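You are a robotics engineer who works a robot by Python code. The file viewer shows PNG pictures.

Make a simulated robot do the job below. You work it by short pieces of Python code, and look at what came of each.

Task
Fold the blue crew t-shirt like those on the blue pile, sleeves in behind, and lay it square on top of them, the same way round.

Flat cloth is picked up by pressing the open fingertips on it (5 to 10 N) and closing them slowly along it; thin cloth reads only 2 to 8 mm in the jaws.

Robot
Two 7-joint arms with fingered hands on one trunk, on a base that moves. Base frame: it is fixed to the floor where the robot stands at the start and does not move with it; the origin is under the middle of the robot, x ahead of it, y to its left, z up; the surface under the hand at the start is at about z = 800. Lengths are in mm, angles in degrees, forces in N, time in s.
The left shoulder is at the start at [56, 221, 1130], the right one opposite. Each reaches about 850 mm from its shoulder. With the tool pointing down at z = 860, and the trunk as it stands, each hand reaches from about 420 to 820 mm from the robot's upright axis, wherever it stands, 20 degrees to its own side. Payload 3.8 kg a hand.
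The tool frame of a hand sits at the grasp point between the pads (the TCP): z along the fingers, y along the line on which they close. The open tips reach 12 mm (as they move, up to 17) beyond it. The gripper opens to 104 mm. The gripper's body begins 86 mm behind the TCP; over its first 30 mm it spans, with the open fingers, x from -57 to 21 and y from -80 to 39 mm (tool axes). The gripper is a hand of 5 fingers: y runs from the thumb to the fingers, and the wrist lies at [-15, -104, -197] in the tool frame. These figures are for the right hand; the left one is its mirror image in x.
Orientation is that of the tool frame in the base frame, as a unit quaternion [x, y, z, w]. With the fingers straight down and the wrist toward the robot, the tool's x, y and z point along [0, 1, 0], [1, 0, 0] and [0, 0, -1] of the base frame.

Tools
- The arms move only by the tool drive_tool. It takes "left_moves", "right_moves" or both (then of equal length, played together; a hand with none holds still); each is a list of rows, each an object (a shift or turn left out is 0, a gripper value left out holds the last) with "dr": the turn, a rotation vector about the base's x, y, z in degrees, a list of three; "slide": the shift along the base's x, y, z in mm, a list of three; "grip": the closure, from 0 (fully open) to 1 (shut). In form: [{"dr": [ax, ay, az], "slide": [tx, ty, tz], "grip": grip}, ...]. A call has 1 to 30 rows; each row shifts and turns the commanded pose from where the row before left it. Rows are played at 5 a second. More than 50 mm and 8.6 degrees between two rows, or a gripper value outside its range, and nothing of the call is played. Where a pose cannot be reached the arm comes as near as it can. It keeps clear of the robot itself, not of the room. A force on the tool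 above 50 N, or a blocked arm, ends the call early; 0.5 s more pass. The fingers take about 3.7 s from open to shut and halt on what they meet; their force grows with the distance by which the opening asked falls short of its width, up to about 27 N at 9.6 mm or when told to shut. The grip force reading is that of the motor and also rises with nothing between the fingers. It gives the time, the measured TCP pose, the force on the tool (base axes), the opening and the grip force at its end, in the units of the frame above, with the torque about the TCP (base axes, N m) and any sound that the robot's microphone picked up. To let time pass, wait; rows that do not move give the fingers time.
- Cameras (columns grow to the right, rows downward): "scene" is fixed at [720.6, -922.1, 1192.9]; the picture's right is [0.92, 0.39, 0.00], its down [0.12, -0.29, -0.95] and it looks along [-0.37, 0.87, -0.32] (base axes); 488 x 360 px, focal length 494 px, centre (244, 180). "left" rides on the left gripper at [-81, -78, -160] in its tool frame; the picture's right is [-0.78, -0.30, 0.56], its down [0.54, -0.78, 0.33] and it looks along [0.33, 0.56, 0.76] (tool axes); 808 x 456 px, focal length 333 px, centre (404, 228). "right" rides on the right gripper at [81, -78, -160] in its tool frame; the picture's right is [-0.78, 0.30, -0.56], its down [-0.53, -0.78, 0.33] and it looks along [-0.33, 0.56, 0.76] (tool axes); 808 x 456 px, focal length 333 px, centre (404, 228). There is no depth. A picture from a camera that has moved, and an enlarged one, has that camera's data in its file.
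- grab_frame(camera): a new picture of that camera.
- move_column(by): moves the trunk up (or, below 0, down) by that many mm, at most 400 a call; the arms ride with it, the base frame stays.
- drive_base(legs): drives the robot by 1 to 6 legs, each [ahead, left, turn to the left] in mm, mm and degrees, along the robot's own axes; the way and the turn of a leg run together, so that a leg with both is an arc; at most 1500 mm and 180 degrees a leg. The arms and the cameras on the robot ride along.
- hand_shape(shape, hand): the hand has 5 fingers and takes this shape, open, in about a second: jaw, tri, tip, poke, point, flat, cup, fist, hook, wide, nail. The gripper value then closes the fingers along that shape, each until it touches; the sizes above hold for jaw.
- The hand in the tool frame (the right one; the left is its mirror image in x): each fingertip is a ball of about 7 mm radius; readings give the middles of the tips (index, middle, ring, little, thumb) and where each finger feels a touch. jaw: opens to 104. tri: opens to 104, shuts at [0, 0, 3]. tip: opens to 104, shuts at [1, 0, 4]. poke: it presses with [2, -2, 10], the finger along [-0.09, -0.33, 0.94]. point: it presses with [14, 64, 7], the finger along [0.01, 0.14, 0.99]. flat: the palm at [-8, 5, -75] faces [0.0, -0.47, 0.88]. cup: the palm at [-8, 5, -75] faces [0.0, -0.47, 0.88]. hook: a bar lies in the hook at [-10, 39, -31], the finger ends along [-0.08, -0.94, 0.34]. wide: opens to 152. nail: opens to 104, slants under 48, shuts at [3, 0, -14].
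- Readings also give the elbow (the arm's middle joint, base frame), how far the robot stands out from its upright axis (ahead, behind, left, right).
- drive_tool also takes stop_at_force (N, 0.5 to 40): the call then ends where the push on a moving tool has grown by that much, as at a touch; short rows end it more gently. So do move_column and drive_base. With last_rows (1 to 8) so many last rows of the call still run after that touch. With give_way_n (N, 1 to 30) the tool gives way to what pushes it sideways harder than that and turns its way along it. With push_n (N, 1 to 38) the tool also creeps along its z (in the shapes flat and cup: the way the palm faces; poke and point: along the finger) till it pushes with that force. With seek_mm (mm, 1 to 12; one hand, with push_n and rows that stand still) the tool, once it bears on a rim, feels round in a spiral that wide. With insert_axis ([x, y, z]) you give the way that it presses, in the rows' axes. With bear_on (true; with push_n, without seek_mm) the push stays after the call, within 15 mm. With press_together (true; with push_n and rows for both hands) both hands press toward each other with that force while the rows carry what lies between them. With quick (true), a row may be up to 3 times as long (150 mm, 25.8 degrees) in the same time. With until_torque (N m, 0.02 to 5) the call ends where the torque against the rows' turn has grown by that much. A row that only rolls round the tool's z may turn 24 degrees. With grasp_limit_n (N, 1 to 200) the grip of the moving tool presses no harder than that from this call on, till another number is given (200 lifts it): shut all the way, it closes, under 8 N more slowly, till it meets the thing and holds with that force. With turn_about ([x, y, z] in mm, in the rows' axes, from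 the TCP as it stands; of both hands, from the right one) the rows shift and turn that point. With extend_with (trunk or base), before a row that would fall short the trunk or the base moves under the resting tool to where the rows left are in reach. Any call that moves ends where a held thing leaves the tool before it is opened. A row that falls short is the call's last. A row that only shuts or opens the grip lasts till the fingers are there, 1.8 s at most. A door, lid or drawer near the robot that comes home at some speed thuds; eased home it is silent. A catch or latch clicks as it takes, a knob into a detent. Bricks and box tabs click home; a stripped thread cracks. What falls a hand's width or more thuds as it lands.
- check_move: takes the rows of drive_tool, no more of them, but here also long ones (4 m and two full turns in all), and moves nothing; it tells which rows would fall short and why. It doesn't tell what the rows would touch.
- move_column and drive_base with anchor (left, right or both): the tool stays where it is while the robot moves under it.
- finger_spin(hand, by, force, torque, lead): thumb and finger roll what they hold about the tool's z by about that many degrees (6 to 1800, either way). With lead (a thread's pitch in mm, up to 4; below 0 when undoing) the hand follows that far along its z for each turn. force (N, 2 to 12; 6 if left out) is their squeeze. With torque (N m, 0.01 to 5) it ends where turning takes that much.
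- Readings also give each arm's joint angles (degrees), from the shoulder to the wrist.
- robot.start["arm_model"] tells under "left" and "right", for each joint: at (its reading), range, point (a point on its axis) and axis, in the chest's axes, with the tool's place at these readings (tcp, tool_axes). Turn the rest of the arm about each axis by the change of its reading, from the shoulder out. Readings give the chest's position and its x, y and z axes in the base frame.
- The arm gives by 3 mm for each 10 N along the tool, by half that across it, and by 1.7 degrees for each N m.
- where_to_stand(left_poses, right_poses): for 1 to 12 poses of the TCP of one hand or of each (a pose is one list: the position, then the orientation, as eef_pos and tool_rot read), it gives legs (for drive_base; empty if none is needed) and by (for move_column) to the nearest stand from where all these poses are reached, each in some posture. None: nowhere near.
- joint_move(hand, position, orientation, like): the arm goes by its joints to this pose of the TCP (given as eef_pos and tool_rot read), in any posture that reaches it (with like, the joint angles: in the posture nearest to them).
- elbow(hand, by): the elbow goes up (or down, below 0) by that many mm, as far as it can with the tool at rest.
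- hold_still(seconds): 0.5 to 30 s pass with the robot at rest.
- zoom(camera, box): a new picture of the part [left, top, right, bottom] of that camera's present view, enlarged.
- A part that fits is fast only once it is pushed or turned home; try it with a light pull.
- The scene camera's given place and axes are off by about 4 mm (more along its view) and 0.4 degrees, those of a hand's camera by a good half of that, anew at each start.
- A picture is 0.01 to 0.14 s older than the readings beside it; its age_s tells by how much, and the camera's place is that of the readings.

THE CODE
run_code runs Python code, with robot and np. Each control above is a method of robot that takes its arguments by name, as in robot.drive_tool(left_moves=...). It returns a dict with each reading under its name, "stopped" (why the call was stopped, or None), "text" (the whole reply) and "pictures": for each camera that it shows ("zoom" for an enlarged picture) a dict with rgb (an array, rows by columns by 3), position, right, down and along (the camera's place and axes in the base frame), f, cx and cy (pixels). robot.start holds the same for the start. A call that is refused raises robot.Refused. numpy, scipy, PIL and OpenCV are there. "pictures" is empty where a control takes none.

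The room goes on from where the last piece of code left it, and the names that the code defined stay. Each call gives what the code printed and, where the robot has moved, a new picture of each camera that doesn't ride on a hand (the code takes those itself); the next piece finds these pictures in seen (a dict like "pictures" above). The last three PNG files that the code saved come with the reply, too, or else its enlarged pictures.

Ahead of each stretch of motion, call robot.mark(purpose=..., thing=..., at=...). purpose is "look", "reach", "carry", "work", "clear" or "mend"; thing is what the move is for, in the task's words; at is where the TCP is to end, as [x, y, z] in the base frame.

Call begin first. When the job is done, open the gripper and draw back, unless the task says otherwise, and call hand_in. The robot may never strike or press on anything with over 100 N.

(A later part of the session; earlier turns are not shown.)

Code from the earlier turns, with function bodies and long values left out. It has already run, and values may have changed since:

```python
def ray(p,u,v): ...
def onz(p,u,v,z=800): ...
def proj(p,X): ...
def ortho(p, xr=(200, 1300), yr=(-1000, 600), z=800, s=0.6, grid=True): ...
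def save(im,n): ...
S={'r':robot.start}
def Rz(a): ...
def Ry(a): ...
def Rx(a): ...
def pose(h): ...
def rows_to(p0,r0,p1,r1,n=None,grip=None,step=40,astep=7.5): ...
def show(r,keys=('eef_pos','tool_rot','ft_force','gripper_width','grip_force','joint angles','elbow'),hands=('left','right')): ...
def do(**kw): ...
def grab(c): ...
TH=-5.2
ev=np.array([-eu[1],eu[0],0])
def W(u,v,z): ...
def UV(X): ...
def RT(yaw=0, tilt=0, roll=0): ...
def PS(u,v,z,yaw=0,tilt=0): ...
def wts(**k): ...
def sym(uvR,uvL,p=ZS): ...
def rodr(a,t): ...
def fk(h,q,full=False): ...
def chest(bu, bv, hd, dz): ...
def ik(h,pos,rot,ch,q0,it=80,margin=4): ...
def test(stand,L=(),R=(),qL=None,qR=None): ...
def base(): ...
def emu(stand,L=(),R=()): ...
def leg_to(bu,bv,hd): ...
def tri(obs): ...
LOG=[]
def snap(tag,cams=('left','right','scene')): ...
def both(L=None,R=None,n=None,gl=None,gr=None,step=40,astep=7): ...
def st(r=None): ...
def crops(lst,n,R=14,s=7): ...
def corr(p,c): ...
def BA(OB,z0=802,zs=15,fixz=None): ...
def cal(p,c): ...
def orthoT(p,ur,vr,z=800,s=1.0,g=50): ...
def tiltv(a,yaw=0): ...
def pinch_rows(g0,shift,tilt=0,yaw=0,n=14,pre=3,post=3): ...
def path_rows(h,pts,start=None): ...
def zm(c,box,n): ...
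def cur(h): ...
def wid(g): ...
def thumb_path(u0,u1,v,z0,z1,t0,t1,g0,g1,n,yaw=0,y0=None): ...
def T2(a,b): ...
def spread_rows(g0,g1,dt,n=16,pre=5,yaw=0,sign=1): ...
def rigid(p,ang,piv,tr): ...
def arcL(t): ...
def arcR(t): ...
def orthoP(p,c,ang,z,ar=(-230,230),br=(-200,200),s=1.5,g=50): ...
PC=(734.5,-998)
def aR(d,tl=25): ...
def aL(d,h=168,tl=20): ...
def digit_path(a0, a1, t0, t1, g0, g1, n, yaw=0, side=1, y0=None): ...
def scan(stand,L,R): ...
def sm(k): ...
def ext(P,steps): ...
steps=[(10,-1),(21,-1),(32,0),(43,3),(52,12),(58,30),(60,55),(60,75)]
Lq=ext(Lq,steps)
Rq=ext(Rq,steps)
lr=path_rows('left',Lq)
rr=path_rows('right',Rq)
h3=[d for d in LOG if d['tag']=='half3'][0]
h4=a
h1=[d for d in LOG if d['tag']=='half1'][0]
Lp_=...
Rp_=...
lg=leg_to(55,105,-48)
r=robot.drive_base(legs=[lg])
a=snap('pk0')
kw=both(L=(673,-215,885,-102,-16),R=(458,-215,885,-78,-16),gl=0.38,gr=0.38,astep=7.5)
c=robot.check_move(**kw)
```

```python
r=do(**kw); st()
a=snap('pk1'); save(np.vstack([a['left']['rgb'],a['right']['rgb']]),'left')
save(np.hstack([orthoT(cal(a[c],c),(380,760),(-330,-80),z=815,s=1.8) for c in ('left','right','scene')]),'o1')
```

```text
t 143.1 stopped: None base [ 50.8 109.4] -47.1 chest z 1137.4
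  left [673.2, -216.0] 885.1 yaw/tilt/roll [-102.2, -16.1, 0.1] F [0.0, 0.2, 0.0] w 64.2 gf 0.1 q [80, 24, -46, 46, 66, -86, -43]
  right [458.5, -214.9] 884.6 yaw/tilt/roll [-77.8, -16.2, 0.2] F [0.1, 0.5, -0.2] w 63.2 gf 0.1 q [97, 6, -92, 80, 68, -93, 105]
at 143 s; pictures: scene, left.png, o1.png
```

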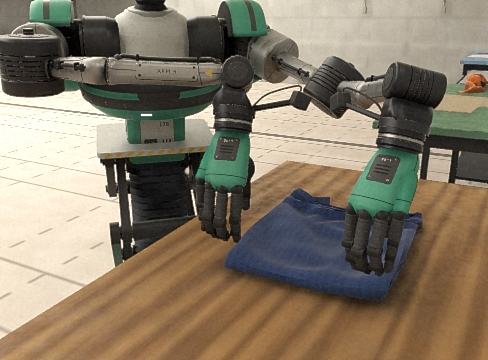

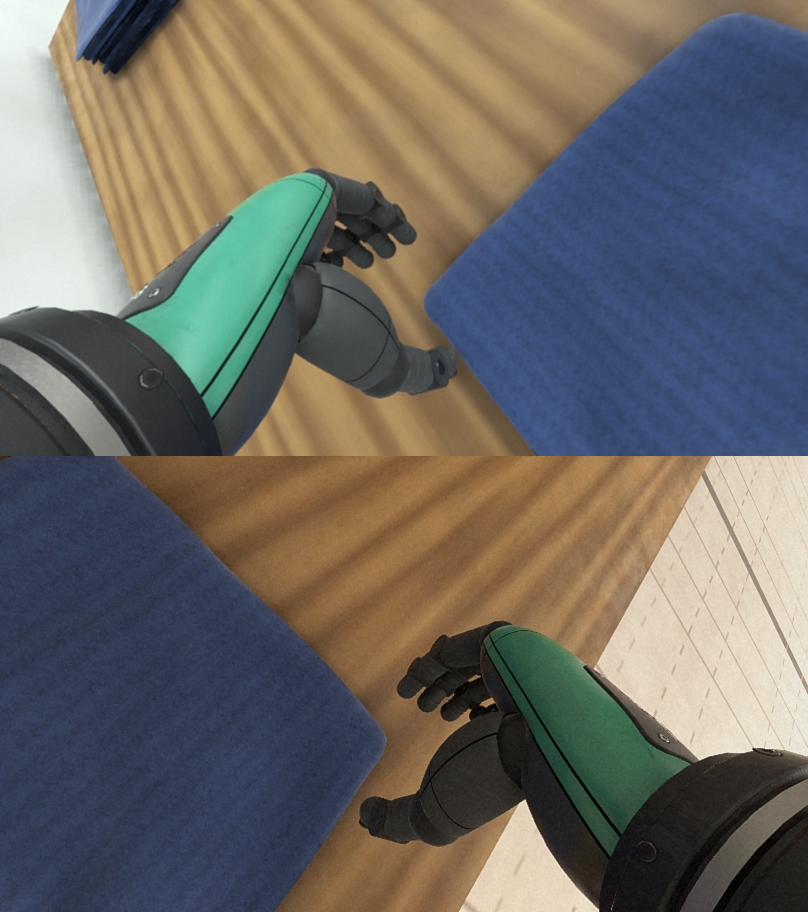

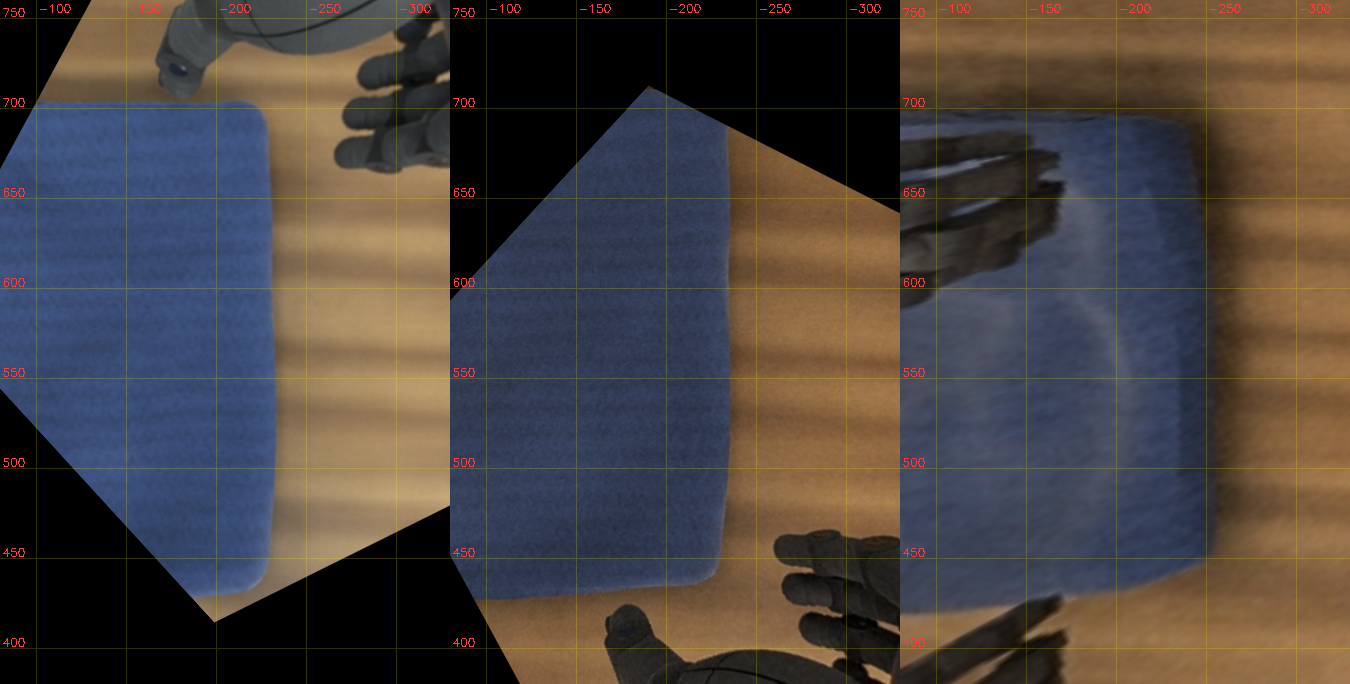

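```python
Lq=[(671,-213,866,-102,-16),(670,-211,845,-102,-16),(669,-210,831,-102,-16),(669,-210,825,-102,-16)]
Rq=[(461,-213,866,-78,-16),(464,-211,845,-78,-16),(466,-210,831,-78,-16),(466,-210,826,-78,-16)]
lr=path_rows('left',Lq); rr=path_rows('right',Rq)
c=robot.check_move(left_moves=lr,right_moves=rr); print(c['text'][:400])
do(left_moves=lr,right_moves=rr); st()
do(left_moves=[{'slide':[0,0,0]}]*6,right_moves=[{'slide':[0,0,0]}]*6,push_n=4); st(); print(S['r']['left_ft_torque'],S['r']['right_ft_torque'])
a=snap('pk2'); save(np.vstack([a['left']['rgb'],a['right']['rgb']]),'left'); zm('scene',[190,170,430,330],'z1')
def scoop(h,yaw):
    u,v,z,_,t,_=cur(h); d=Rz(yaw).apply([1,0,0])
    f0=np.array([u,v,z])+(Rz(-TH)*RT(yaw,t)).apply([0,38.5,3])
    return digit_path(f0,f0-d*42,t,-27,0.38,0.8,12,yaw=yaw,side=1,y0=38.5)
Lq=scoop('left',-102); Rq=scoop('right',-78); print(Lq[-1],Rq[-1])
lr=path_rows('left',Lq); rr=path_rows('right',Rq)
c=robot.check_move(left_moves=lr,right_moves=rr); print(c['text'][:400])
```

```text
every row is in reach
left fingertips at the last pose, as now bent (base frame): [[631.0, -303.0, 810.0], [647.0, -308.0, 810.0], [663.0, -314.0, 814.0], [674.0, -324.0, 824.0], [659.0, -232.0, 833.0]]
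right fingertips at the last pose, as now bent (base frame): [[455.0, -287.0, 811.0], [438.0, -289.0, 811.0], [421.0, -293.0, 815.0], [408.0, -300.0, 826.0], [440.0, -212.0, 833.0]]
t 144.3 stopped: None base [ 50.8 109.4] -47.1 chest z 1137.9
  left [669.2, -209.9] 824.1 yaw/tilt/roll [-101.7, -15.9, 0.1] F [0.2, 0.1, 0.2] w 64.2 gf 0.1 q [73, 24, -46, 47, 65, -80, -44]
  right [466.1, -210.9] 825.5 yaw/tilt/roll [-78.3, -15.9, -0.5] F [0.2, 0.3, -0.1] w 63.2 gf 0.1 q [92, 2, -96, 75, 65, -88, 106]
t 145.9 stopped: None base [ 50.8 109.4] -47.1 chest z 1138.0
  left [669.1, -208.7] 820.0 yaw/tilt/roll [-101.8, -15.6, 0.2] F [-0.3, -0.3, 3.8] w 64.0 gf 0.0 q [73, 25, -46, 47, 65, -79, -44]
  right [465.9, -209.0] 822.5 yaw/tilt/roll [-78.3, -15.6, -0.2] F [0.9, -0.1, 4.3] w 63.2 gf 0.0 q [92, 2, -96, 75, 64, -88, 107]
[-0.11, 0.08, -0.01] [-0.24, -0.07, 0.0]
{'p': (np.float64(673.573392926305), np.float64(-187.6543409473775), np.float64(818.1668973061521), -102, np.float64(-27.0)), 'g': 0.8} {'p': (np.float64(461.42898299745843), np.float64(-187.96551878985287), np.float64(820.6982349252877), -78, np.float64(-27.0)), 'g': 0.8}
every row is in reach
left fingertips at the last pose, as now bent (base frame): [[638.0, -277.0, 795.0], [654.0, -282.0, 794.0], [670.0, -288.0, 798.0], [681.0, -300.0, 807.0], [665.0, -212.0, 832.0]]
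right fingertips at the last pose, as now bent (base frame): [[452.0, -261.0, 797.0], [435.0, -263.0, 797.0], [419.0, -267.0, 800.0], [406.0, -276.0, 810.0], [438.0, -192.0, 834.0]]
at 146 s; pictures: scene, left.png, z1.png
```

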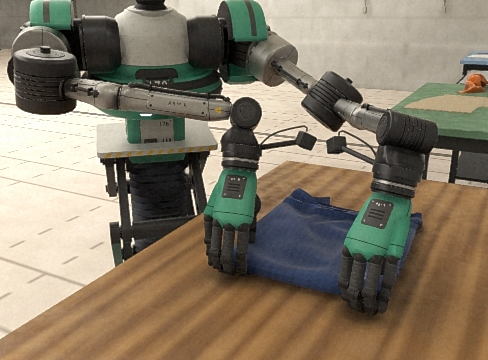

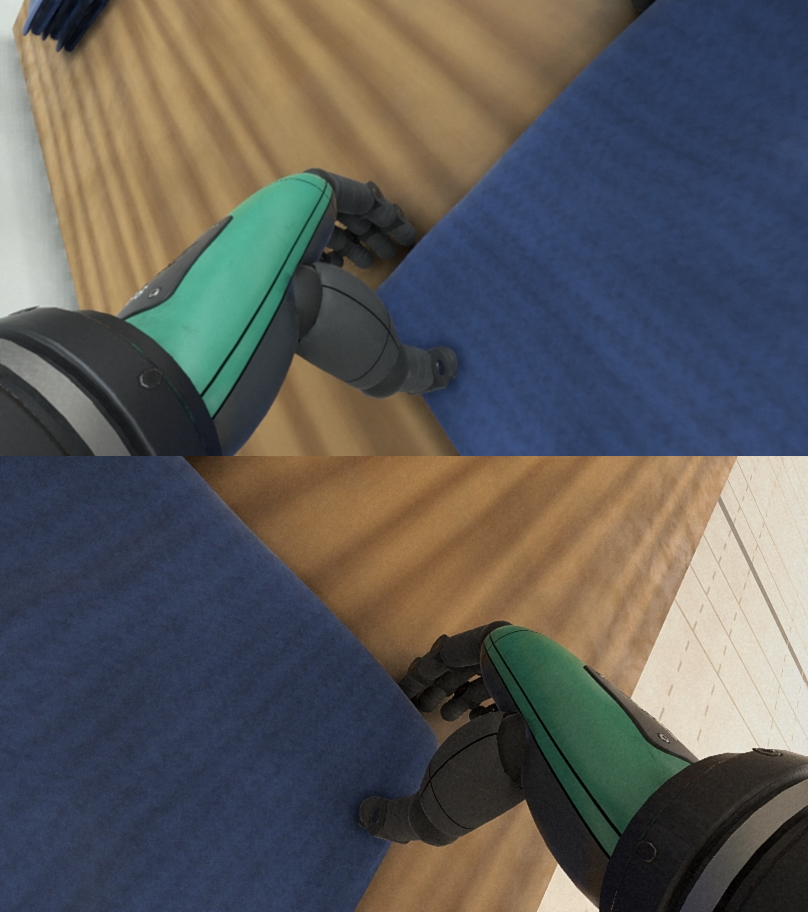

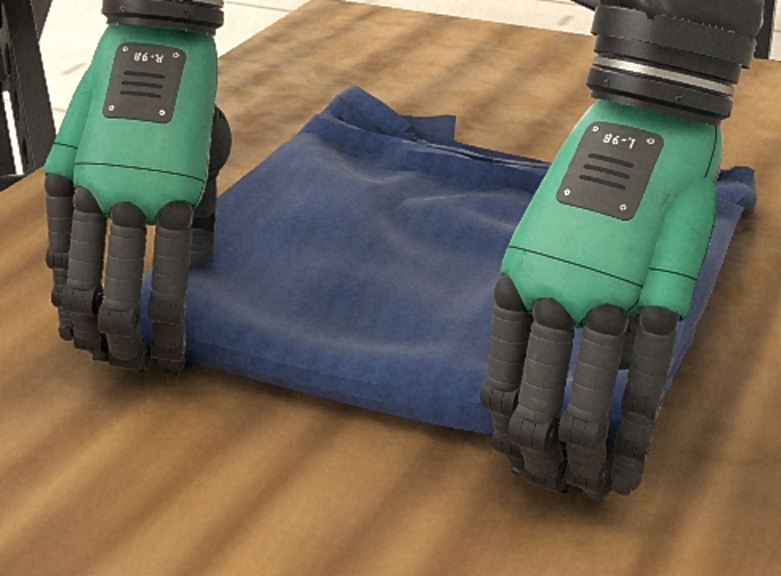

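```python
fin=[{'grip':0.87},{'grip':0.94},{'grip':1.0},{'grip':1.0},{'grip':1.0},{'grip':1.0}]
do(left_moves=lr+fin,right_moves=rr+fin,push_n=4); st(); print(S['r']['left_fingertips'],S['r']['right_fingertips'])
a=snap('pk3'); save(np.vstack([a['left']['rgb'],a['right']['rgb']]),'left'); zm('scene',[190,170,430,330],'z1')
```

```text
t 150.8 stopped: None base [ 50.8 109.4] -47.1 chest z 1138.0
  left [672.9, -185.9] 815.5 yaw/tilt/roll [-102.0, -27.3, -0.3] F [-0.4, -1.1, 4.3] w 10.1 gf 27.2 q [77, 21, -51, 39, 60, -85, -44]
  right [461.6, -187.4] 819.0 yaw/tilt/roll [-77.8, -27.0, 0.0] F [0.9, -0.5, 4.6] w 11.7 gf 27.0 q [88, 3, -92, 72, 71, -87, 101]
[[-6.7, 14.5, 4.8], [11.6, 14.5, 2.5], [28.1, 10.0, 0.6], [43.2, 9.6, -11.2], [-2.0, -4.8, 1.2]] [[2.4, 13.3, 4.1], [-10.8, 13.9, 2.8], [-28.2, 11.0, 1.2], [-41.6, 10.8, -11.9], [2.0, -6.4, 1.0]]
at 151 s; pictures: scene, left.png, z1.png
```

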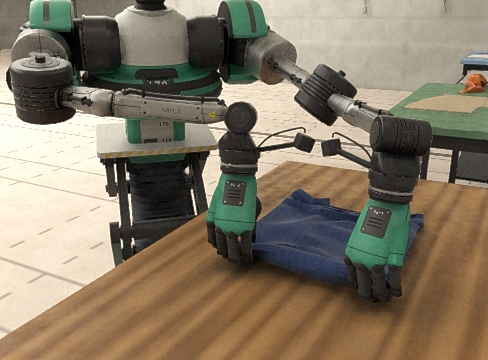

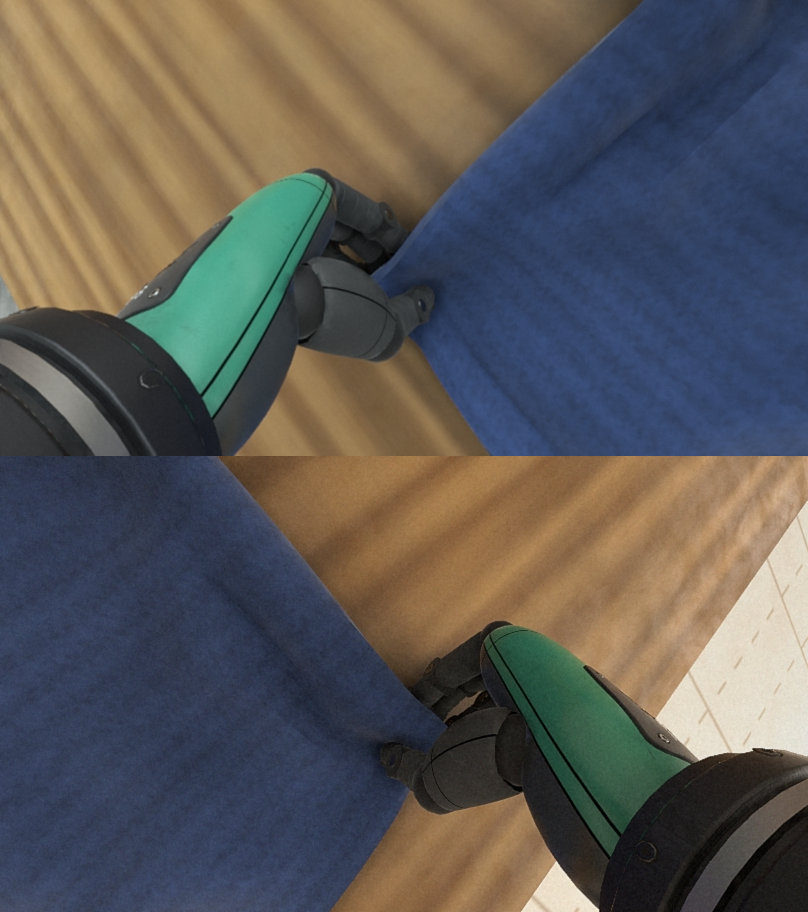

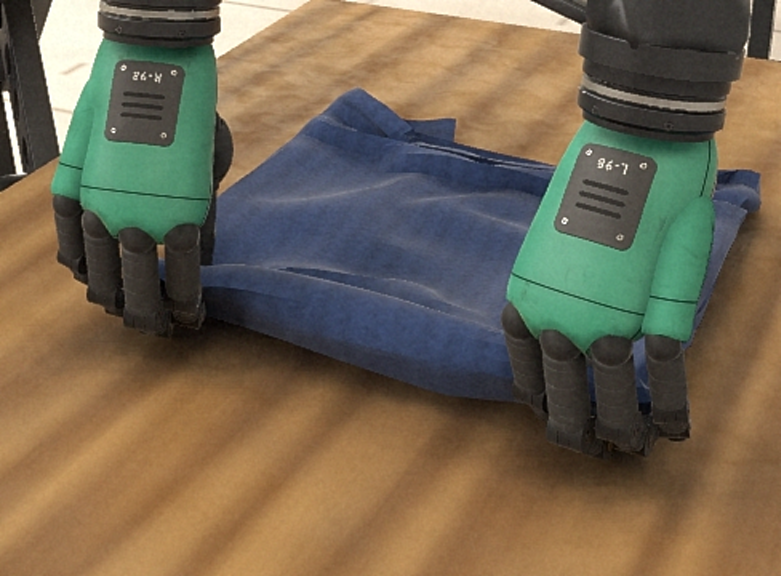

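```python
robot.mark(purpose='carry',thing='folded blue t-shirt to the blue pile',at=W(600,-940,880).tolist())
pts=[(2,8),(8,24),(17,44),(28,66),(40,88),(50,106),(56,118)]
Lq=[(673,-186+d,815.5+h,-102,-27+9*(i+1)/7) for i,(d,h) in enumerate(pts)]
Rq=[(462,-187+d,818.5+h-3*(i+1)/7,-78,-27+9*(i+1)/7) for i,(d,h) in enumerate(pts)]
lr=path_rows('left',Lq); rr=path_rows('right',Rq)
c=robot.check_move(left_moves=lr,right_moves=rr); print(c['text'][:300])
if 'every row' in c['text']:
    r=do(left_moves=lr,right_moves=rr); st(); b=snap('lift0'); save(b['scene']['rgb'],'z2')
    if not r['stopped'] and min(r['left_gripper_width'],r['right_gripper_width'])>5:
        r=robot.move_column(by=235); S['r']=r; st()
    a=snap('lift1'); save(np.vstack([a['left']['rgb'],a['right']['rgb']]),'left'); zm('scene',[170,0,450,300],'z1')
```

```text
every row is in reach
left fingertips at the last pose, as now bent (base frame): [[649.0, -200.0, 924.0], [666.0, -205.0, 925.0], [683.0, -207.0, 928.0], [696.0, -216.0, 940.0], [659.0, -185.0, 933.0]]
right fingertips at the last pose, as now bent (base frame): [[452.0, -183.0, 923.0], [438.0, -18
t 153.2 stopped: None base [ 50.8 109.4] -47.1 chest z 1136.7
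  left [673.7, -129.4] 931.9 yaw/tilt/roll [-102.3, -18.1, 0.1] F [-1.2, 0.3, -0.2] w 6.8 gf 27.6 q [73, 39, -40, 70, 70, -96, -37]
  right [461.1, -130.0] 931.1 yaw/tilt/roll [-77.7, -18.3, -0.0] F [1.3, 0.3, -0.4] w 8.3 gf 26.9 q [103, -2, -90, 81, 76, -98, 113]
t 156.2 stopped: the arm was blocked (the scanner: something stands in the trunk's way); the commanded pose is now the measured one base [ 50.8 109.4] -47.1 chest z 1225.9
  left [673.2, -129.3] 1017.5 yaw/tilt/roll [-102.3, -18.1, 0.1] F [-0.1, 0.2, -0.3] w 6.8 gf 26.8 q [70, 32, -36, 59, 63, -97, -43]
  right [460.6, -130.3] 1016.7 yaw/tilt/roll [-77.7, -18.2, -0.1] F [0.3, 0.6, -0.5] w 7.0 gf 27.4 q [87, -4, -80, 75, 62, -104, 105]
at 157 s; pictures: scene, z2.png, left.png, z1.png
```

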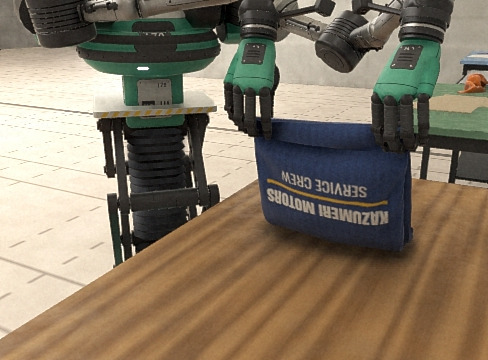

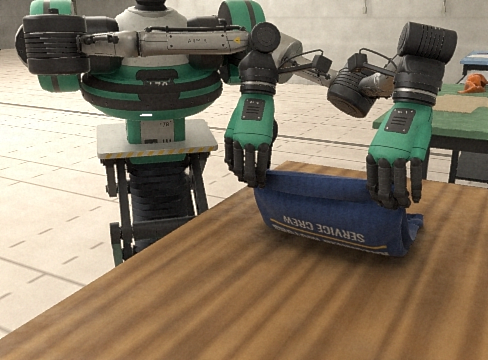

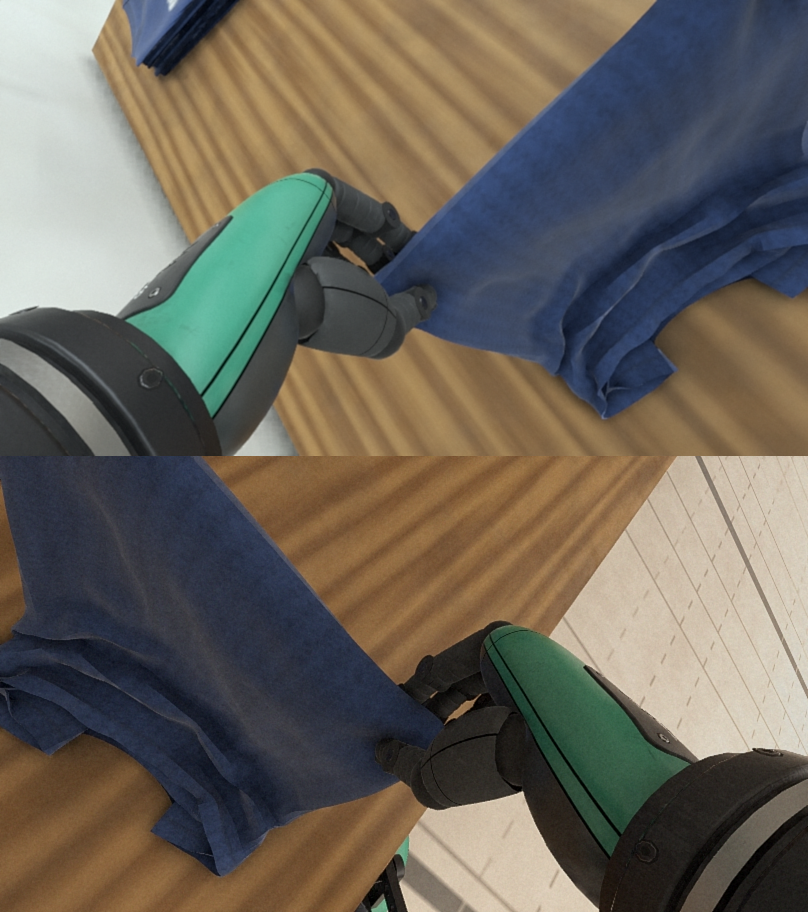

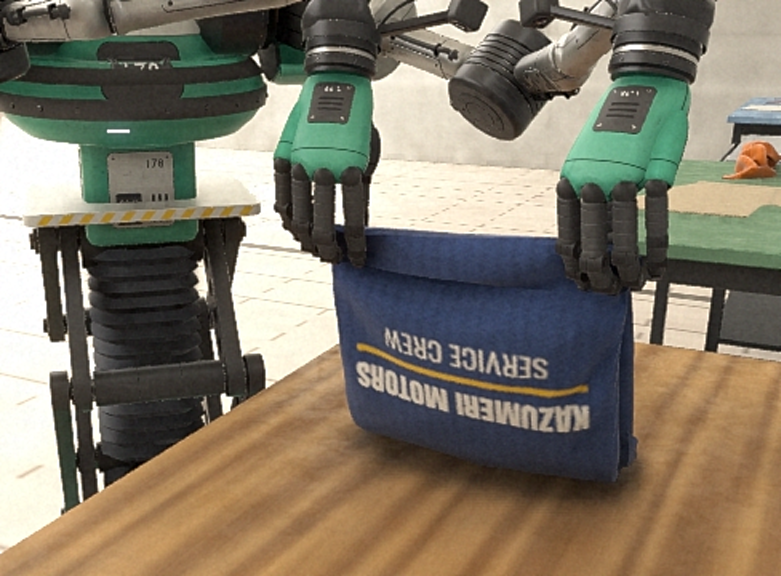

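```python
print(S['r']['text'][:200])
def pair(c,z,yaw,tilt,half=106,toe=12):
    d=Rz(yaw).apply([0,1,0])[:2]*half; c=np.array(c,float)
    return (*(c+d),z,yaw-toe,tilt),(*(c-d),z,yaw+toe,tilt)
def pair_rows(seq):
    return path_rows('left',[p[0] for p in seq]),path_rows('right',[p[1] for p in seq])
def interp(keys,ns):
    out=[]
    for k0,k1,n in zip(keys[:-1],keys[1:],ns):
        for i in range(1,n+1): out.append(np.array(k0)+(np.array(k1)-np.array(k0))*i/n)
    return [pair(k[:2],*k[2:]) for k in out]
for t1,t2 in [(-18,10),(-8,20),(5,25)]:
    keys=[(567,-130,1017,-90,-18),(567,-95,1110,-90,t1),(567,-100,1170,-86,t1+4),(535,-200,1210,-66,t2),(500,-330,1225,-47,t2+5)]
    seq=interp(keys,[4,3,5,5]); lr,rr=pair_rows(seq)
    print(t1,t2,robot.check_move(left_moves=lr,right_moves=rr)['text'].split('left fingertips')[0])
PD=np.array([np.cos(np.radians(-22)),np.sin(np.radians(-22))]); PCc=np.array([728.6,-991.3])
for bu,dz in [(110,89),(110,160),(90,235),(130,89)]:
    bv=PCc[1]+(PCc[0]-bu)*np.tan(np.radians(22))
    sq=[pair(PCc+PD*a_,z,-22,t) for a_,z,t in [(183,1225,35),(150,1170,35),(0,1020,38),(-140,885,42)]]
    print(bu,round(bv),dz,scan((bu,bv,-22,dz),[p[0] for p in sq],[p[1] for p in sq]))
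```

```text
time: 156.2
left_eef_pos: [658.7, -189.8, 1017.5]
left_tool_rot: [0.976, -0.15, 0.025, -0.155]
left_ft_force: [-0.1, 0.2, -0.3]
left_ft_torque: [0.02, 0.01, 0.0]
left_gripper_width: 6.8
left_grip_forc
-18 10 every row is in reach

-8 20 every row is in reach

5 25 every row is in reach

110 -741 89 [('left', 0, 12, (4, (np.float64(937.9829442878088), np.float64(-961.5715180110323), 1225, -34, 35))), ('right', 0, 13, (4, (np.float64(858.5663464836355), np.float64(-1158.1344951791912), 1225, -10, 35)))]
110 -741 160 [('left', 0, 22, (4, (np.float64(937.9829442878088), np.float64(-961.5715180110323), 1225, -34, 35))), ('right', 0, 22, (4, (np.float64(858.5663464836355), np.float64(-1158.1344951791912), 1225, -10, 35)))]
90 -733 235 [('left', 8, 0, (4, (np.float64(937.9829442878088), np.float64(-961.5715180110323), 1225, -34, 35))), ('right', 8, 0, (4, (np.float64(858.5663464836355), np.float64(-1158.1344951791912), 1225, -10, 35)))]
130 -749 89 [('left', 0, 24, (4, (np.float64(638.5025592627364), np.float64(-840.5735883376927), 885, -34, 42))), ('right', 0, 24, (4, (np.float64(559.0859614585631), np.float64(-1037.1365655058516), 885, -10, 42)))]
at 157 s; pictures: scene
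```

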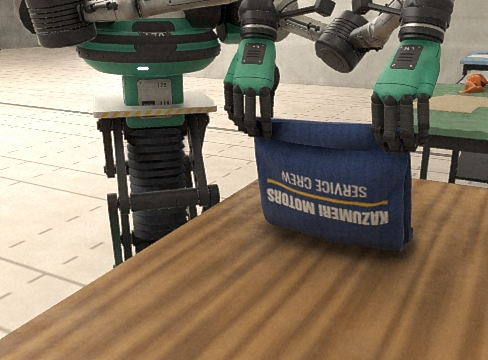

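```python
keys=[(567,-130,1017,-90,-18),(567,-100,1100,-90,-8),(567,-100,1175,-88,0)]
seq=interp(keys,[4,4]); lr,rr=pair_rows(seq)
c=robot.check_move(left_moves=lr,right_moves=rr); print(c['text'][:100])
if 'every row' in c['text']:
    r=do(left_moves=lr,right_moves=rr); st()
    a=snap('lift2'); save(np.vstack([a['left']['rgb'],a['right']['rgb']]),'left'); ZA=zm('scene',[190,0,490,260],'z1')
```

```text
every row is in reach
left fingertips at the last pose, as now bent (base frame): [[650.0, -168.0, 1
t 158.6 stopped: None base [ 50.8 109.4] -47.1 chest z 1224.9
  left [673.0, -96.4] 1175.6 yaw/tilt/roll [-99.7, 0.1, -0.1] F [-1.3, -0.2, -0.4] w 6.5 gf 26.8 q [76, 40, -23, 68, 75, -103, -36]
  right [461.2, -103.5] 1175.5 yaw/tilt/roll [-76.1, -0.2, 0.2] F [1.1, 0.0, -0.4] w 5.5 gf 26.9 q [122, -12, -91, 73, 83, -105, 109]
Traceback (most recent call last):
  File "code66", line 6, in <module>
    a=snap('lift2'); save(np.vstack([a['left']['rgb'],a['right']['rgb']]),'left'); ZA=zm('scene',[190,0,490,260],'z1')
                                                                                      ~~^^^^^^^^^^^^^^^^^^^^^^^^^^^^^^
  File "code22", line 2, in zm
    p=robot.zoom(camera=c,box=box)['pictures']['zoom']; im=p['rgb']
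      ~~~~~~~~~~^^^^^^^^^^^^^^^^^^
Refused: 490 is not a number from 0 to 488
at 159 s; pictures: scene, left.png
```

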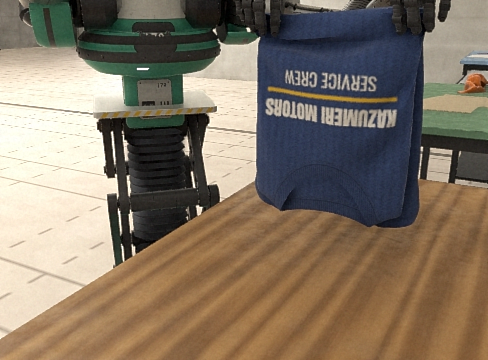

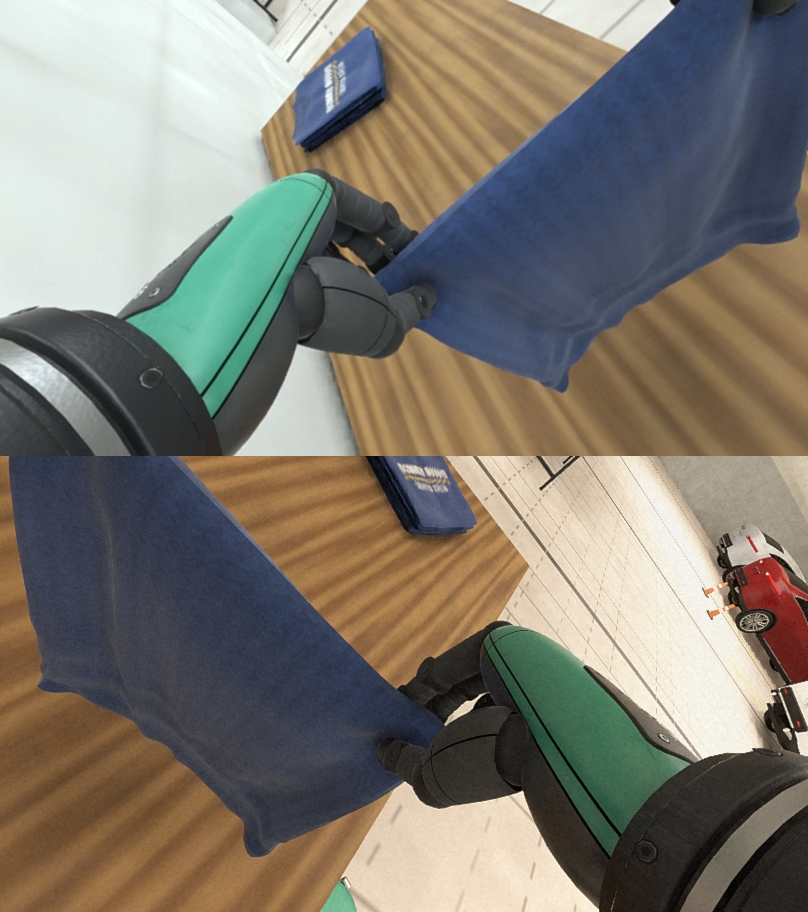

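```python
ZA=zm('scene',[190,0,488,250],'z1')
def onv(p,u_,v_,V):
    d=ray(p,u_,v_); t=(V-p['position']@ev)/(d@ev); X=p['position']+t*d; return UV(X)[0],round(X[2])
ps=cal(a['scene'],'scene')
for V in (-100,-115,-130):
    print(V,[onv(ps,*uv,V) for uv in [(282,211),(371,227),(258,196),(402,215),(259,40),(421,40),(256,120),(410,130),(267,108),(396,116)]])
print('hem',[onv(ps,412,224,V) for V in (-80,-60,-40)])
print('hem far',tri([(cal(a['left'],'left'),(563,392)),(cal(a['right'],'right'),(40,230))]), UV(tri([(cal(a['left'],'left'),(563,392)),(cal(a['right'],'right'),(40,230))])[0]))
print('hem near',tri([(cal(a['left'],'left'),(795,236)),(cal(a['right'],'right'),(255,400))]), UV(tri([(cal(a['left'],'left'),(795,236)),(cal(a['right'],'right'),(255,400))])[0]))
```

```text
-100 [(np.float64(483.0), 859), (np.float64(641.0), 861), (np.float64(435.3), 879), (np.float64(687.3), 892), (np.float64(434.0), 1151), (np.float64(686.6), 1157), (np.float64(429.8), 1018), (np.float64(685.2), 1028), (np.float64(450.3), 1040), (np.float64(663.0), 1047)]
-115 [(np.float64(489.3), 866), (np.float64(644.2), 868), (np.float64(442.6), 885), (np.float64(689.6), 898), (np.float64(441.3), 1151), (np.float64(688.9), 1157), (np.float64(437.3), 1021), (np.float64(687.5), 1031), (np.float64(457.3), 1043), (np.float64(665.8), 1050)]
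-130 [(np.float64(495.7), 872), (np.float64(647.4), 874), (np.float64(449.9), 892), (np.float64(691.9), 904), (np.float64(448.6), 1152), (np.float64(691.2), 1158), (np.float64(444.7), 1025), (np.float64(689.9), 1034), (np.float64(464.4), 1046), (np.float64(668.5), 1052)]
hem [(np.float64(701.1), 871), (np.float64(698.5), 863), (np.float64(695.9), 855)]
hem far (array([676.5, -94. , 926.6]), [[0.2, 0.3], [0.5, -0.2]]) [682.2 -32.3]
hem near (array([424.8, -73.5, 908.8]), [[1.4, 0.8], [0.8, -1.0]]) [429.7 -34.7]
at 159 s; pictures: z1.png
```

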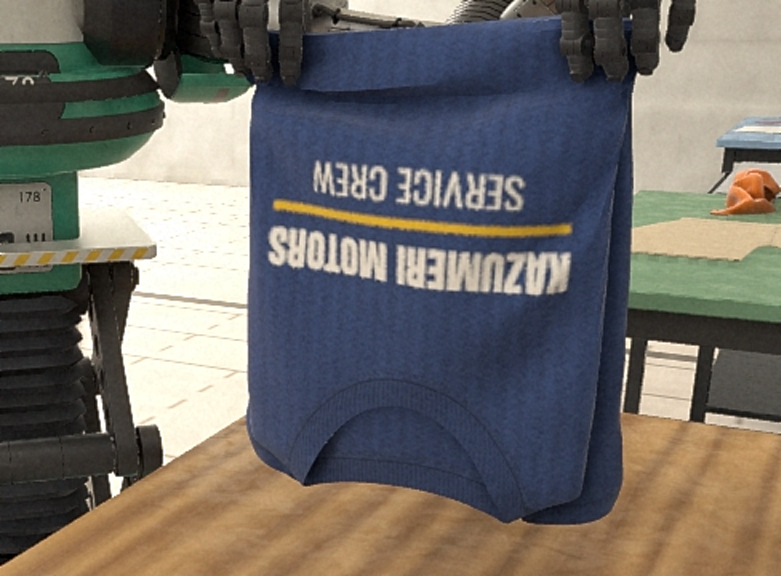

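```python
k0=np.array((567,-100,1175,-88,0)); k1=np.array((486,-359,1182,-47,25))
n=14; ss=[0.3*k+0.7*sm(k) for k in np.linspace(0,1,n+1)[1:]]
seq=[]
for k in ss:
    q=k0+(k1-k0)*k; seq.append(pair(q[:2],*q[2:]))
lr,rr=pair_rows(seq)
c=robot.check_move(left_moves=lr,right_moves=rr); print(c['text'][:200])
if 'every row' in c['text']:
    r=do(left_moves=lr,right_moves=rr); st(); b=snap('carry0'); save(b['scene']['rgb'],'z2')
    if not r['stopped']:
        r=robot.drive_base(legs=[leg_to(0,-300,-34)]); S['r']=r; st()
    if not r['stopped']:
        r=robot.move_column(by=90); S['r']=r; st()
    a=snap('carry1'); save(np.vstack([a['left']['rgb'],a['right']['rgb']]),'left')
```

```text
every row is in reach
left fingertips at the last pose, as now bent (base frame): [[534.0, -354.0, 1184.0], [553.0, -344.0, 1184.0], [564.0, -331.0, 1186.0], [576.0, -320.0, 1197.0], [532.0, -334.0, 1
t 163.2 stopped: None base [ 50.8 109.4] -47.1 chest z 1226.5
  left [564.5, -287.2] 1182.1 yaw/tilt/roll [-59.1, 24.9, 0.2] F [0.0, -0.3, -0.5] w 6.0 gf 27.0 q [64, 25, -33, 98, 29, -77, 27]
  right [409.1, -430.7] 1182.3 yaw/tilt/roll [-35.1, 25.1, -0.3] F [0.5, -0.4, -0.3] w 4.9 gf 27.3 q [116, 44, -102, 98, 55, -49, 61]
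t 166.2 stopped: None base [ 3.000e-01 -3.034e+02] -34.2 chest z 1226.3
  left [587.2, -568.5] 1182.9 yaw/tilt/roll [-46.1, 25.0, 0.1] F [-0.1, -0.1, -0.5] w 6.0 gf 26.9 q [64, 25, -33, 98, 29, -78, 27]
  right [468.4, -743.6] 1182.8 yaw/tilt/roll [-22.1, 25.1, -0.3] F [0.6, -0.1, -0.2] w 4.7 gf 27.4 q [116, 44, -102, 98, 55, -49, 61]
t 167.9 stopped: None base [ 3.000e-01 -3.032e+02] -34.2 chest z 1317.8
  left [587.4, -570.2] 1270.6 yaw/tilt/roll [-46.1, 24.9, 0.1] F [0.1, -0.6, -0.6] w 6.0 gf 27.3 q [58, 17, -26, 94, 23, -78, 19]
  right [468.5, -745.1] 1270.4 yaw/tilt/roll [-22.2, 25.2, -0.4] F [0.4, -0.3, -0.2] w 4.7 gf 27.0 q [77, 37, -57, 95, 40, -66, 41]
at 168 s; pictures: scene, z2.png, left.png
```

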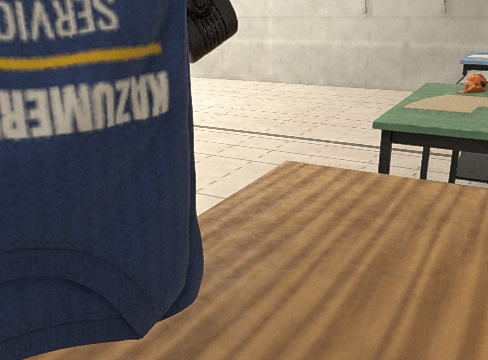

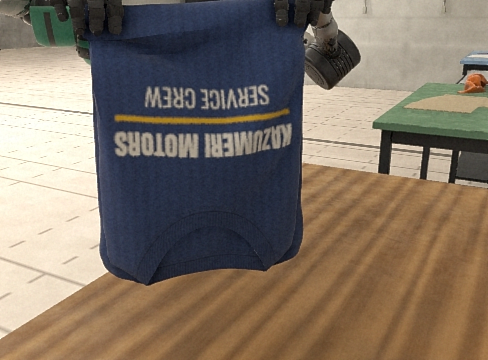

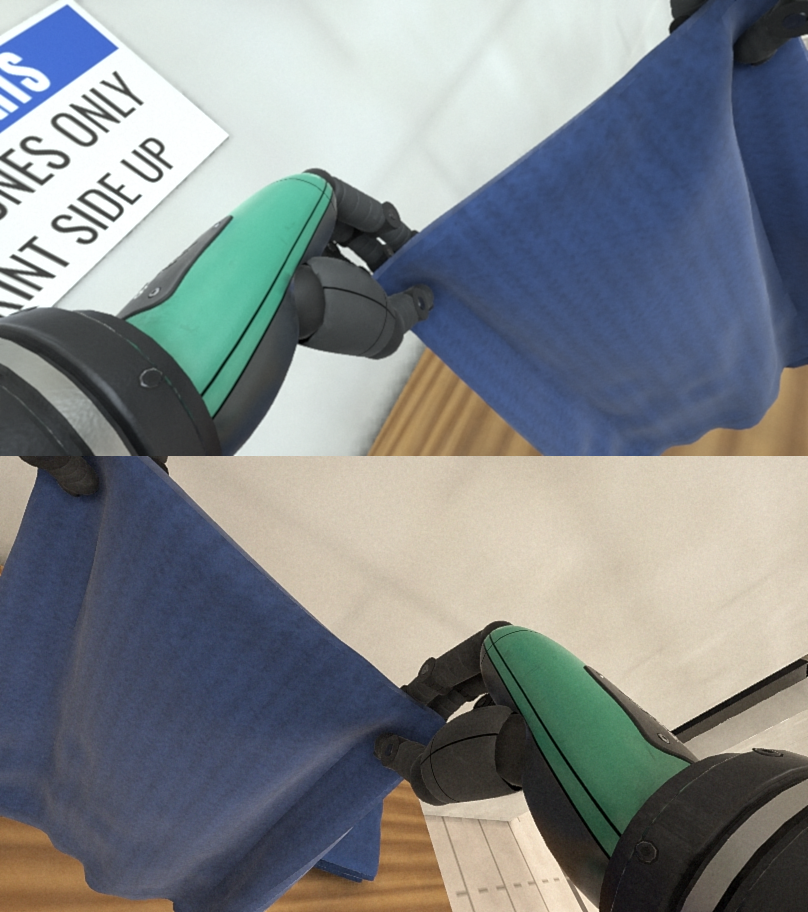

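```python
Xc=np.array([720.6,-922.1,1192.9]); lst=[]
for d in LOG:
    for c in ('left','right'):
        uv,w=proj(d[c],Xc)
        if w>0 and 20<uv[0]<788 and 20<uv[1]<436: lst.append((d[c],(int(uv[0]),int(uv[1])))); print(d['tag'],c,uv.round(),round(w))
crops(lst[:21],'z1',R=45,s=2)
# hang geometry from the scene picture at carry0
b=[d for d in LOG if d['tag']=='carry0'][0]; ps=cal(b['scene'],'scene'); c0=W(486.8,-359,0); ea=Rz(TH-47.1).apply([1,0,0]); eb=Rz(TH-47.1).apply([0,1,0])
for A in (-20,0,20,40):
    o=[]
    for uv in [(147,285),(266,271),(103,268),(300,246),(95,150),(303,150)]:
        d=ray(ps,*uv); t=(A-(ps['position']-c0)@ea)/(d@ea); X=ps['position']+t*d; o.append((round((X-c0)@eb),round(X[2]-1182)))
    print(A,o)
X,e=tri([(ps,(266,271))]+[({**cal(a['scene'],'scene'),'position':c0+Rz(-12.9).apply(cal(a['scene'],'scene')['position']-W(527.9,-657.6,88)),**{k:Rz(-12.9).apply(cal(a['scene'],'scene')[k]) for k in ('right','down','along')}},(141,339))])
print((X-c0)@ea,(X-c0)@eb,X[2]-1182,e)
```

```text
lift2 left [194.  29.] 665
carry0 left [427.  44.] 657
carry0 right [460. 119.] 692
carry1 left [453. 137.] 503
carry1 right [364. 145.] 506
-20 [(-78, -335), (89, -338), (-132, -302), (140, -305), (-127, -145), (138, -163)]
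0 [(-78, -323), (83, -326), (-131, -291), (132, -294), (-126, -139), (130, -157)]
20 [(-79, -312), (76, -315), (-130, -281), (123, -284), (-126, -134), (122, -152)]
40 [(-80, -300), (70, -303), (-129, -270), (115, -273), (-125, -129), (114, -146)]
18.881721773127097 75.19226253557399 -314.20000000000005 [[-1.1, -0.5], [2.0, 0.7]]
at 168 s; pictures: z1.png
```

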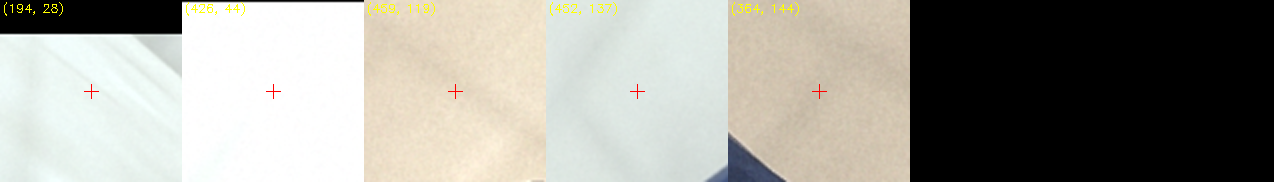

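```python
PA=-21.4; PD=np.array([np.cos(np.radians(PA)),np.sin(np.radians(PA))]); PN=np.array([-PD[1],PD[0]])
PC0=np.array(PC)+3*PN
def AB(X): d=UV(X)-PC0; return round(d@PD,1),round(d@PN,1)
bs=PC0-PD*((PC0[0]-112)/PD[0]); print(bs)
r=robot.drive_base(legs=[leg_to(bs[0],bs[1],PA)]); S['r']=r; st()
a=snap('pile0'); save(np.vstack([a['left']['rgb'],a['right']['rgb']]),'left')
print(AB(r['left_eef_pos']),AB(r['right_eef_pos']))
save(np.hstack([orthoP(cal(a[c],c),PC0,PA,844,ar=(-300,300),br=(-250,250),s=1.1) for c in ('left','right')]),'o1')
```

```text
[ 112.         -750.82276924]
t 175.1 stopped: stopped in leg 1: the robot was blocked (the scanner: something stands in the base's way); the commanded pose is now the measured one base [  60.2 -590.1] -25.9 chest z 1317.8
  left [679.3, -776.6] 1272.3 yaw/tilt/roll [-38.1, 25.0, 0.2] F [0.3, -0.4, -0.6] w 6.0 gf 27.2 q [58, 17, -26, 94, 23, -78, 19]
  right [586.1, -966.3] 1272.4 yaw/tilt/roll [-14.1, 25.1, -0.4] F [0.6, -0.2, -0.2] w 4.7 gf 26.7 q [77, 37, -58, 95, 41, -66, 40]
(np.float64(-132.2), np.float64(183.0)) (np.float64(-149.7), np.float64(-27.6))
at 175 s; pictures: scene, left.png, o1.png
```

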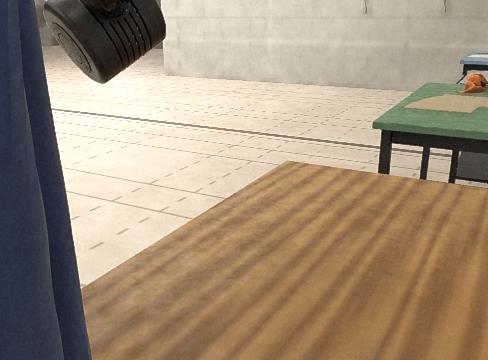

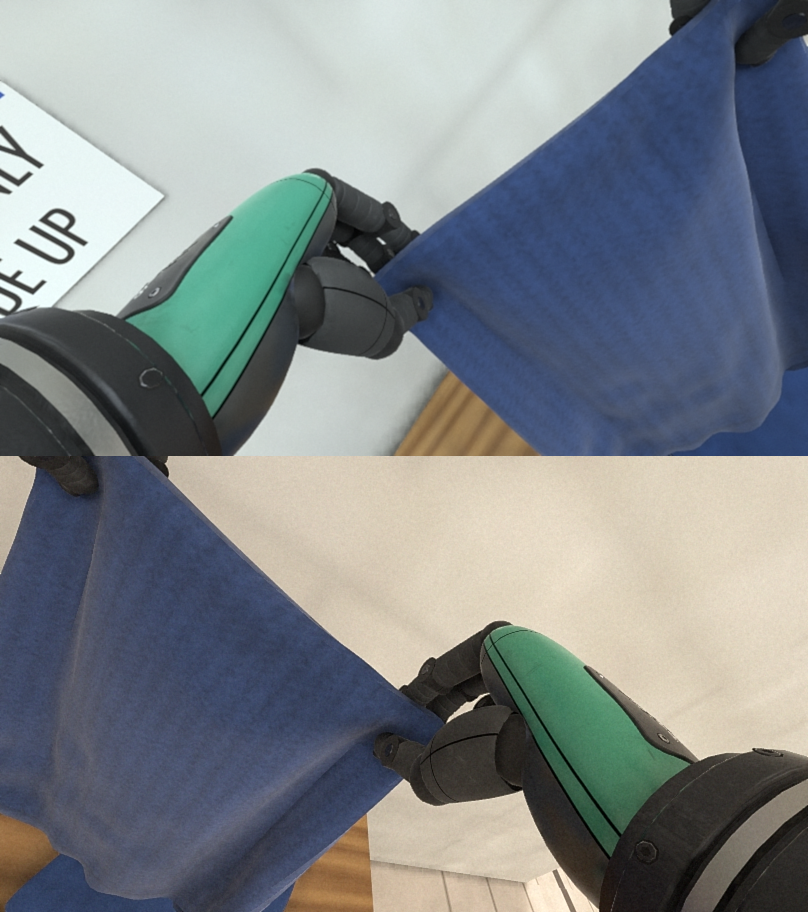

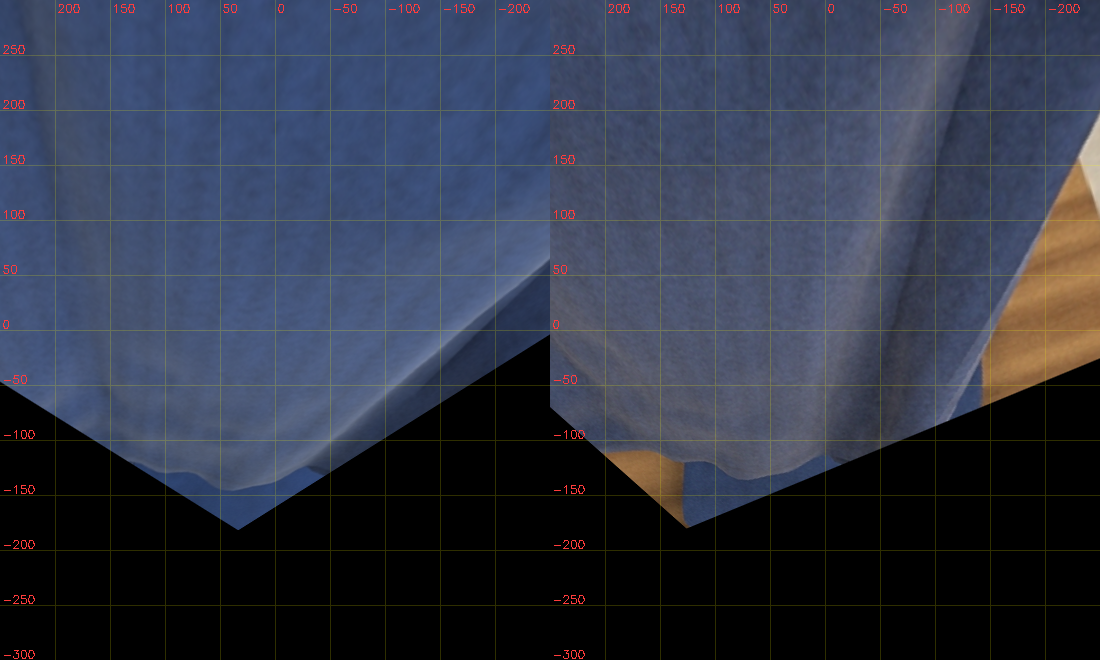

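```python
def PP(a_,z,t,b_=0,toe=12): return pair(PC0+PD*a_+PN*b_,z,PA,t,106,toe)
sq=[PP(168,1215,40),PP(150,1160,40),PP(0,1020,40),PP(-145,885,42)]
print(wts(left_poses=[PS(*p[0]) for p in sq],right_poses=[PS(*p[1]) for p in sq]))
print(wts(left_poses=[PS(1200,-900,1000)]),wts(left_poses=[PS(1000,-900,808)]),wts(left_poses=[PS(950,-900,1300,0,40)]))
res=[]
for t in (30,40):
  sq=[PP(168,1215,t),PP(150,1160,t),PP(0,1020,t),PP(-145,885,42)]
  for hd in (-8,-14,-20):
    for bv in (-800,-860,-920):
        for dz in (181,):
            o=scan((55,bv,hd,dz),[p[0] for p in sq],[p[1] for p in sq]); print(t,hd,bv,dz,[(x[1],x[2],x[3][0]) for x in o])
print(S['r']['stands out'])
```

```text
([[225.0, -300.0, 0.0], [0.0, 0.0, 15.0]], -200.0)
([[1050.0, -600.0, 0.0]], -100.0) ([[75.0, -75.0, 0.0], [0.0, 0.0, -60.0]], -300.0) ([[75.0, -150.0, 0.0], [0.0, 0.0, -60.0]], 0.0)
30 -8 -800 181 [(59, 0, 4), (0, 31, 4)]
30 -8 -860 181 [(41, 0, 4), (0, 36, 4)]
30 -8 -920 181 [(28, 0, 4), (0, 37, 4)]
30 -14 -800 181 [(38, 0, 4), (0, 5, 4)]
30 -14 -860 181 [(21, 0, 4), (0, 18, 4)]
30 -14 -920 181 [(9, 0, 4), (0, 20, 4)]
30 -20 -800 181 [(18, 0, 4), (20, 0, 4)]
30 -20 -860 181 [(2, 0, 4), (13, 0, 4)]
30 -20 -920 181 [(0, 21, 4), (11, 0, 4)]
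40 -8 -800 181 [(47, 0, 4), (0, 41, 4)]
40 -8 -860 181 [(28, 0, 4), (0, 45, 4)]
40 -8 -920 181 [(15, 0, 4), (0, 41, 2)]
40 -14 -800 181 [(25, 0, 4), (0, 27, 4)]
40 -14 -860 181 [(7, 0, 4), (0, 33, 4)]
40 -14 -920 181 [(0, 14, 4), (0, 30, 2)]
40 -20 -800 181 [(4, 0, 4), (5, 0, 4)]
40 -20 -860 181 [(0, 24, 4), (0, 10, 4)]
40 -20 -920 181 [(0, 33, 4), (0, 13, 4)]
[680.0, 390.0, 370.0, 450.0]
at 175 s; pictures: scene
```

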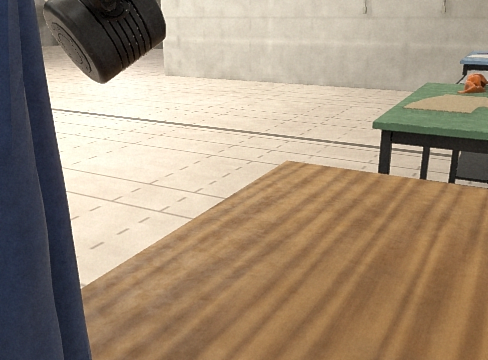

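```python
r=robot.drive_base(legs=[leg_to(56,-865,-19.5)]); S['r']=r; st()
a=snap('pile1'); save(np.vstack([a['left']['rgb'],a['right']['rgb']]),'left')
print(AB(r['left_eef_pos']),AB(r['right_eef_pos']))
save(np.hstack([orthoP(cal(a[c],c),PC0,PA,844,ar=(-300,300),br=(-250,250),s=1.1) for c in ('left','right')]),'o1')
for t in (35,42):
    sq=[PP(60,1250,t),PP(168,1225,t),PP(165,1180,t),PP(100,1110,t),PP(0,1020,t),PP(-80,950,t),PP(-145,885,42)]
    lr,rr=pair_rows(sq); print(t,robot.check_move(left_moves=lr,right_moves=rr)['text'].split('left fingertips')[0])
```

```text
t 177.3 stopped: None base [  56.2 -866.3] -19.7 chest z 1317.8
  left [689.9, -978.5] 1273.1 yaw/tilt/roll [-31.6, 25.1, -0.0] F [0.2, -0.7, -0.7] w 5.7 gf 26.8 q [58, 17, -26, 94, 23, -78, 19]
  right [618.2, -1177.3] 1273.5 yaw/tilt/roll [-7.7, 25.1, -0.6] F [0.6, 0.1, -0.2] w 4.7 gf 27.2 q [77, 37, -58, 95, 41, -66, 40]
(np.float64(-48.6), np.float64(-1.1)) (np.float64(-42.9), np.float64(-212.4))
35 left hand would fall short: row 2, 3 (row 2: the arm is stretched; short by 34.0 mm and 0.0 degrees; another posture of the arm reaches the last pose; with extend_with the robot looks for a place from which the rows are in reach)
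right hand would fall short: row 2, 3, 4 (row 2: the arm is stretched; short by 45.0 mm and 0.0 degrees; another posture of the arm reaches the last pose; with extend_with the robot looks for a place from which the rows are in reach)

42 left hand would fall short: row 2, 3 (row 2: the arm is stretched; short by 23.0 mm and 0.0 degrees; another posture of the arm reaches the last pose; with extend_with the robot looks for a place from which the rows are in reach)
right hand would fall short: row 2, 3, 4 (row 2: the arm is stretched; short by 33.0 mm and 0.0 degrees; another posture of the arm reaches the last pose; with extend_with the robot looks for a place from which the rows are in reach)
at 178 s; pictures: scene, left.png, o1.png
```

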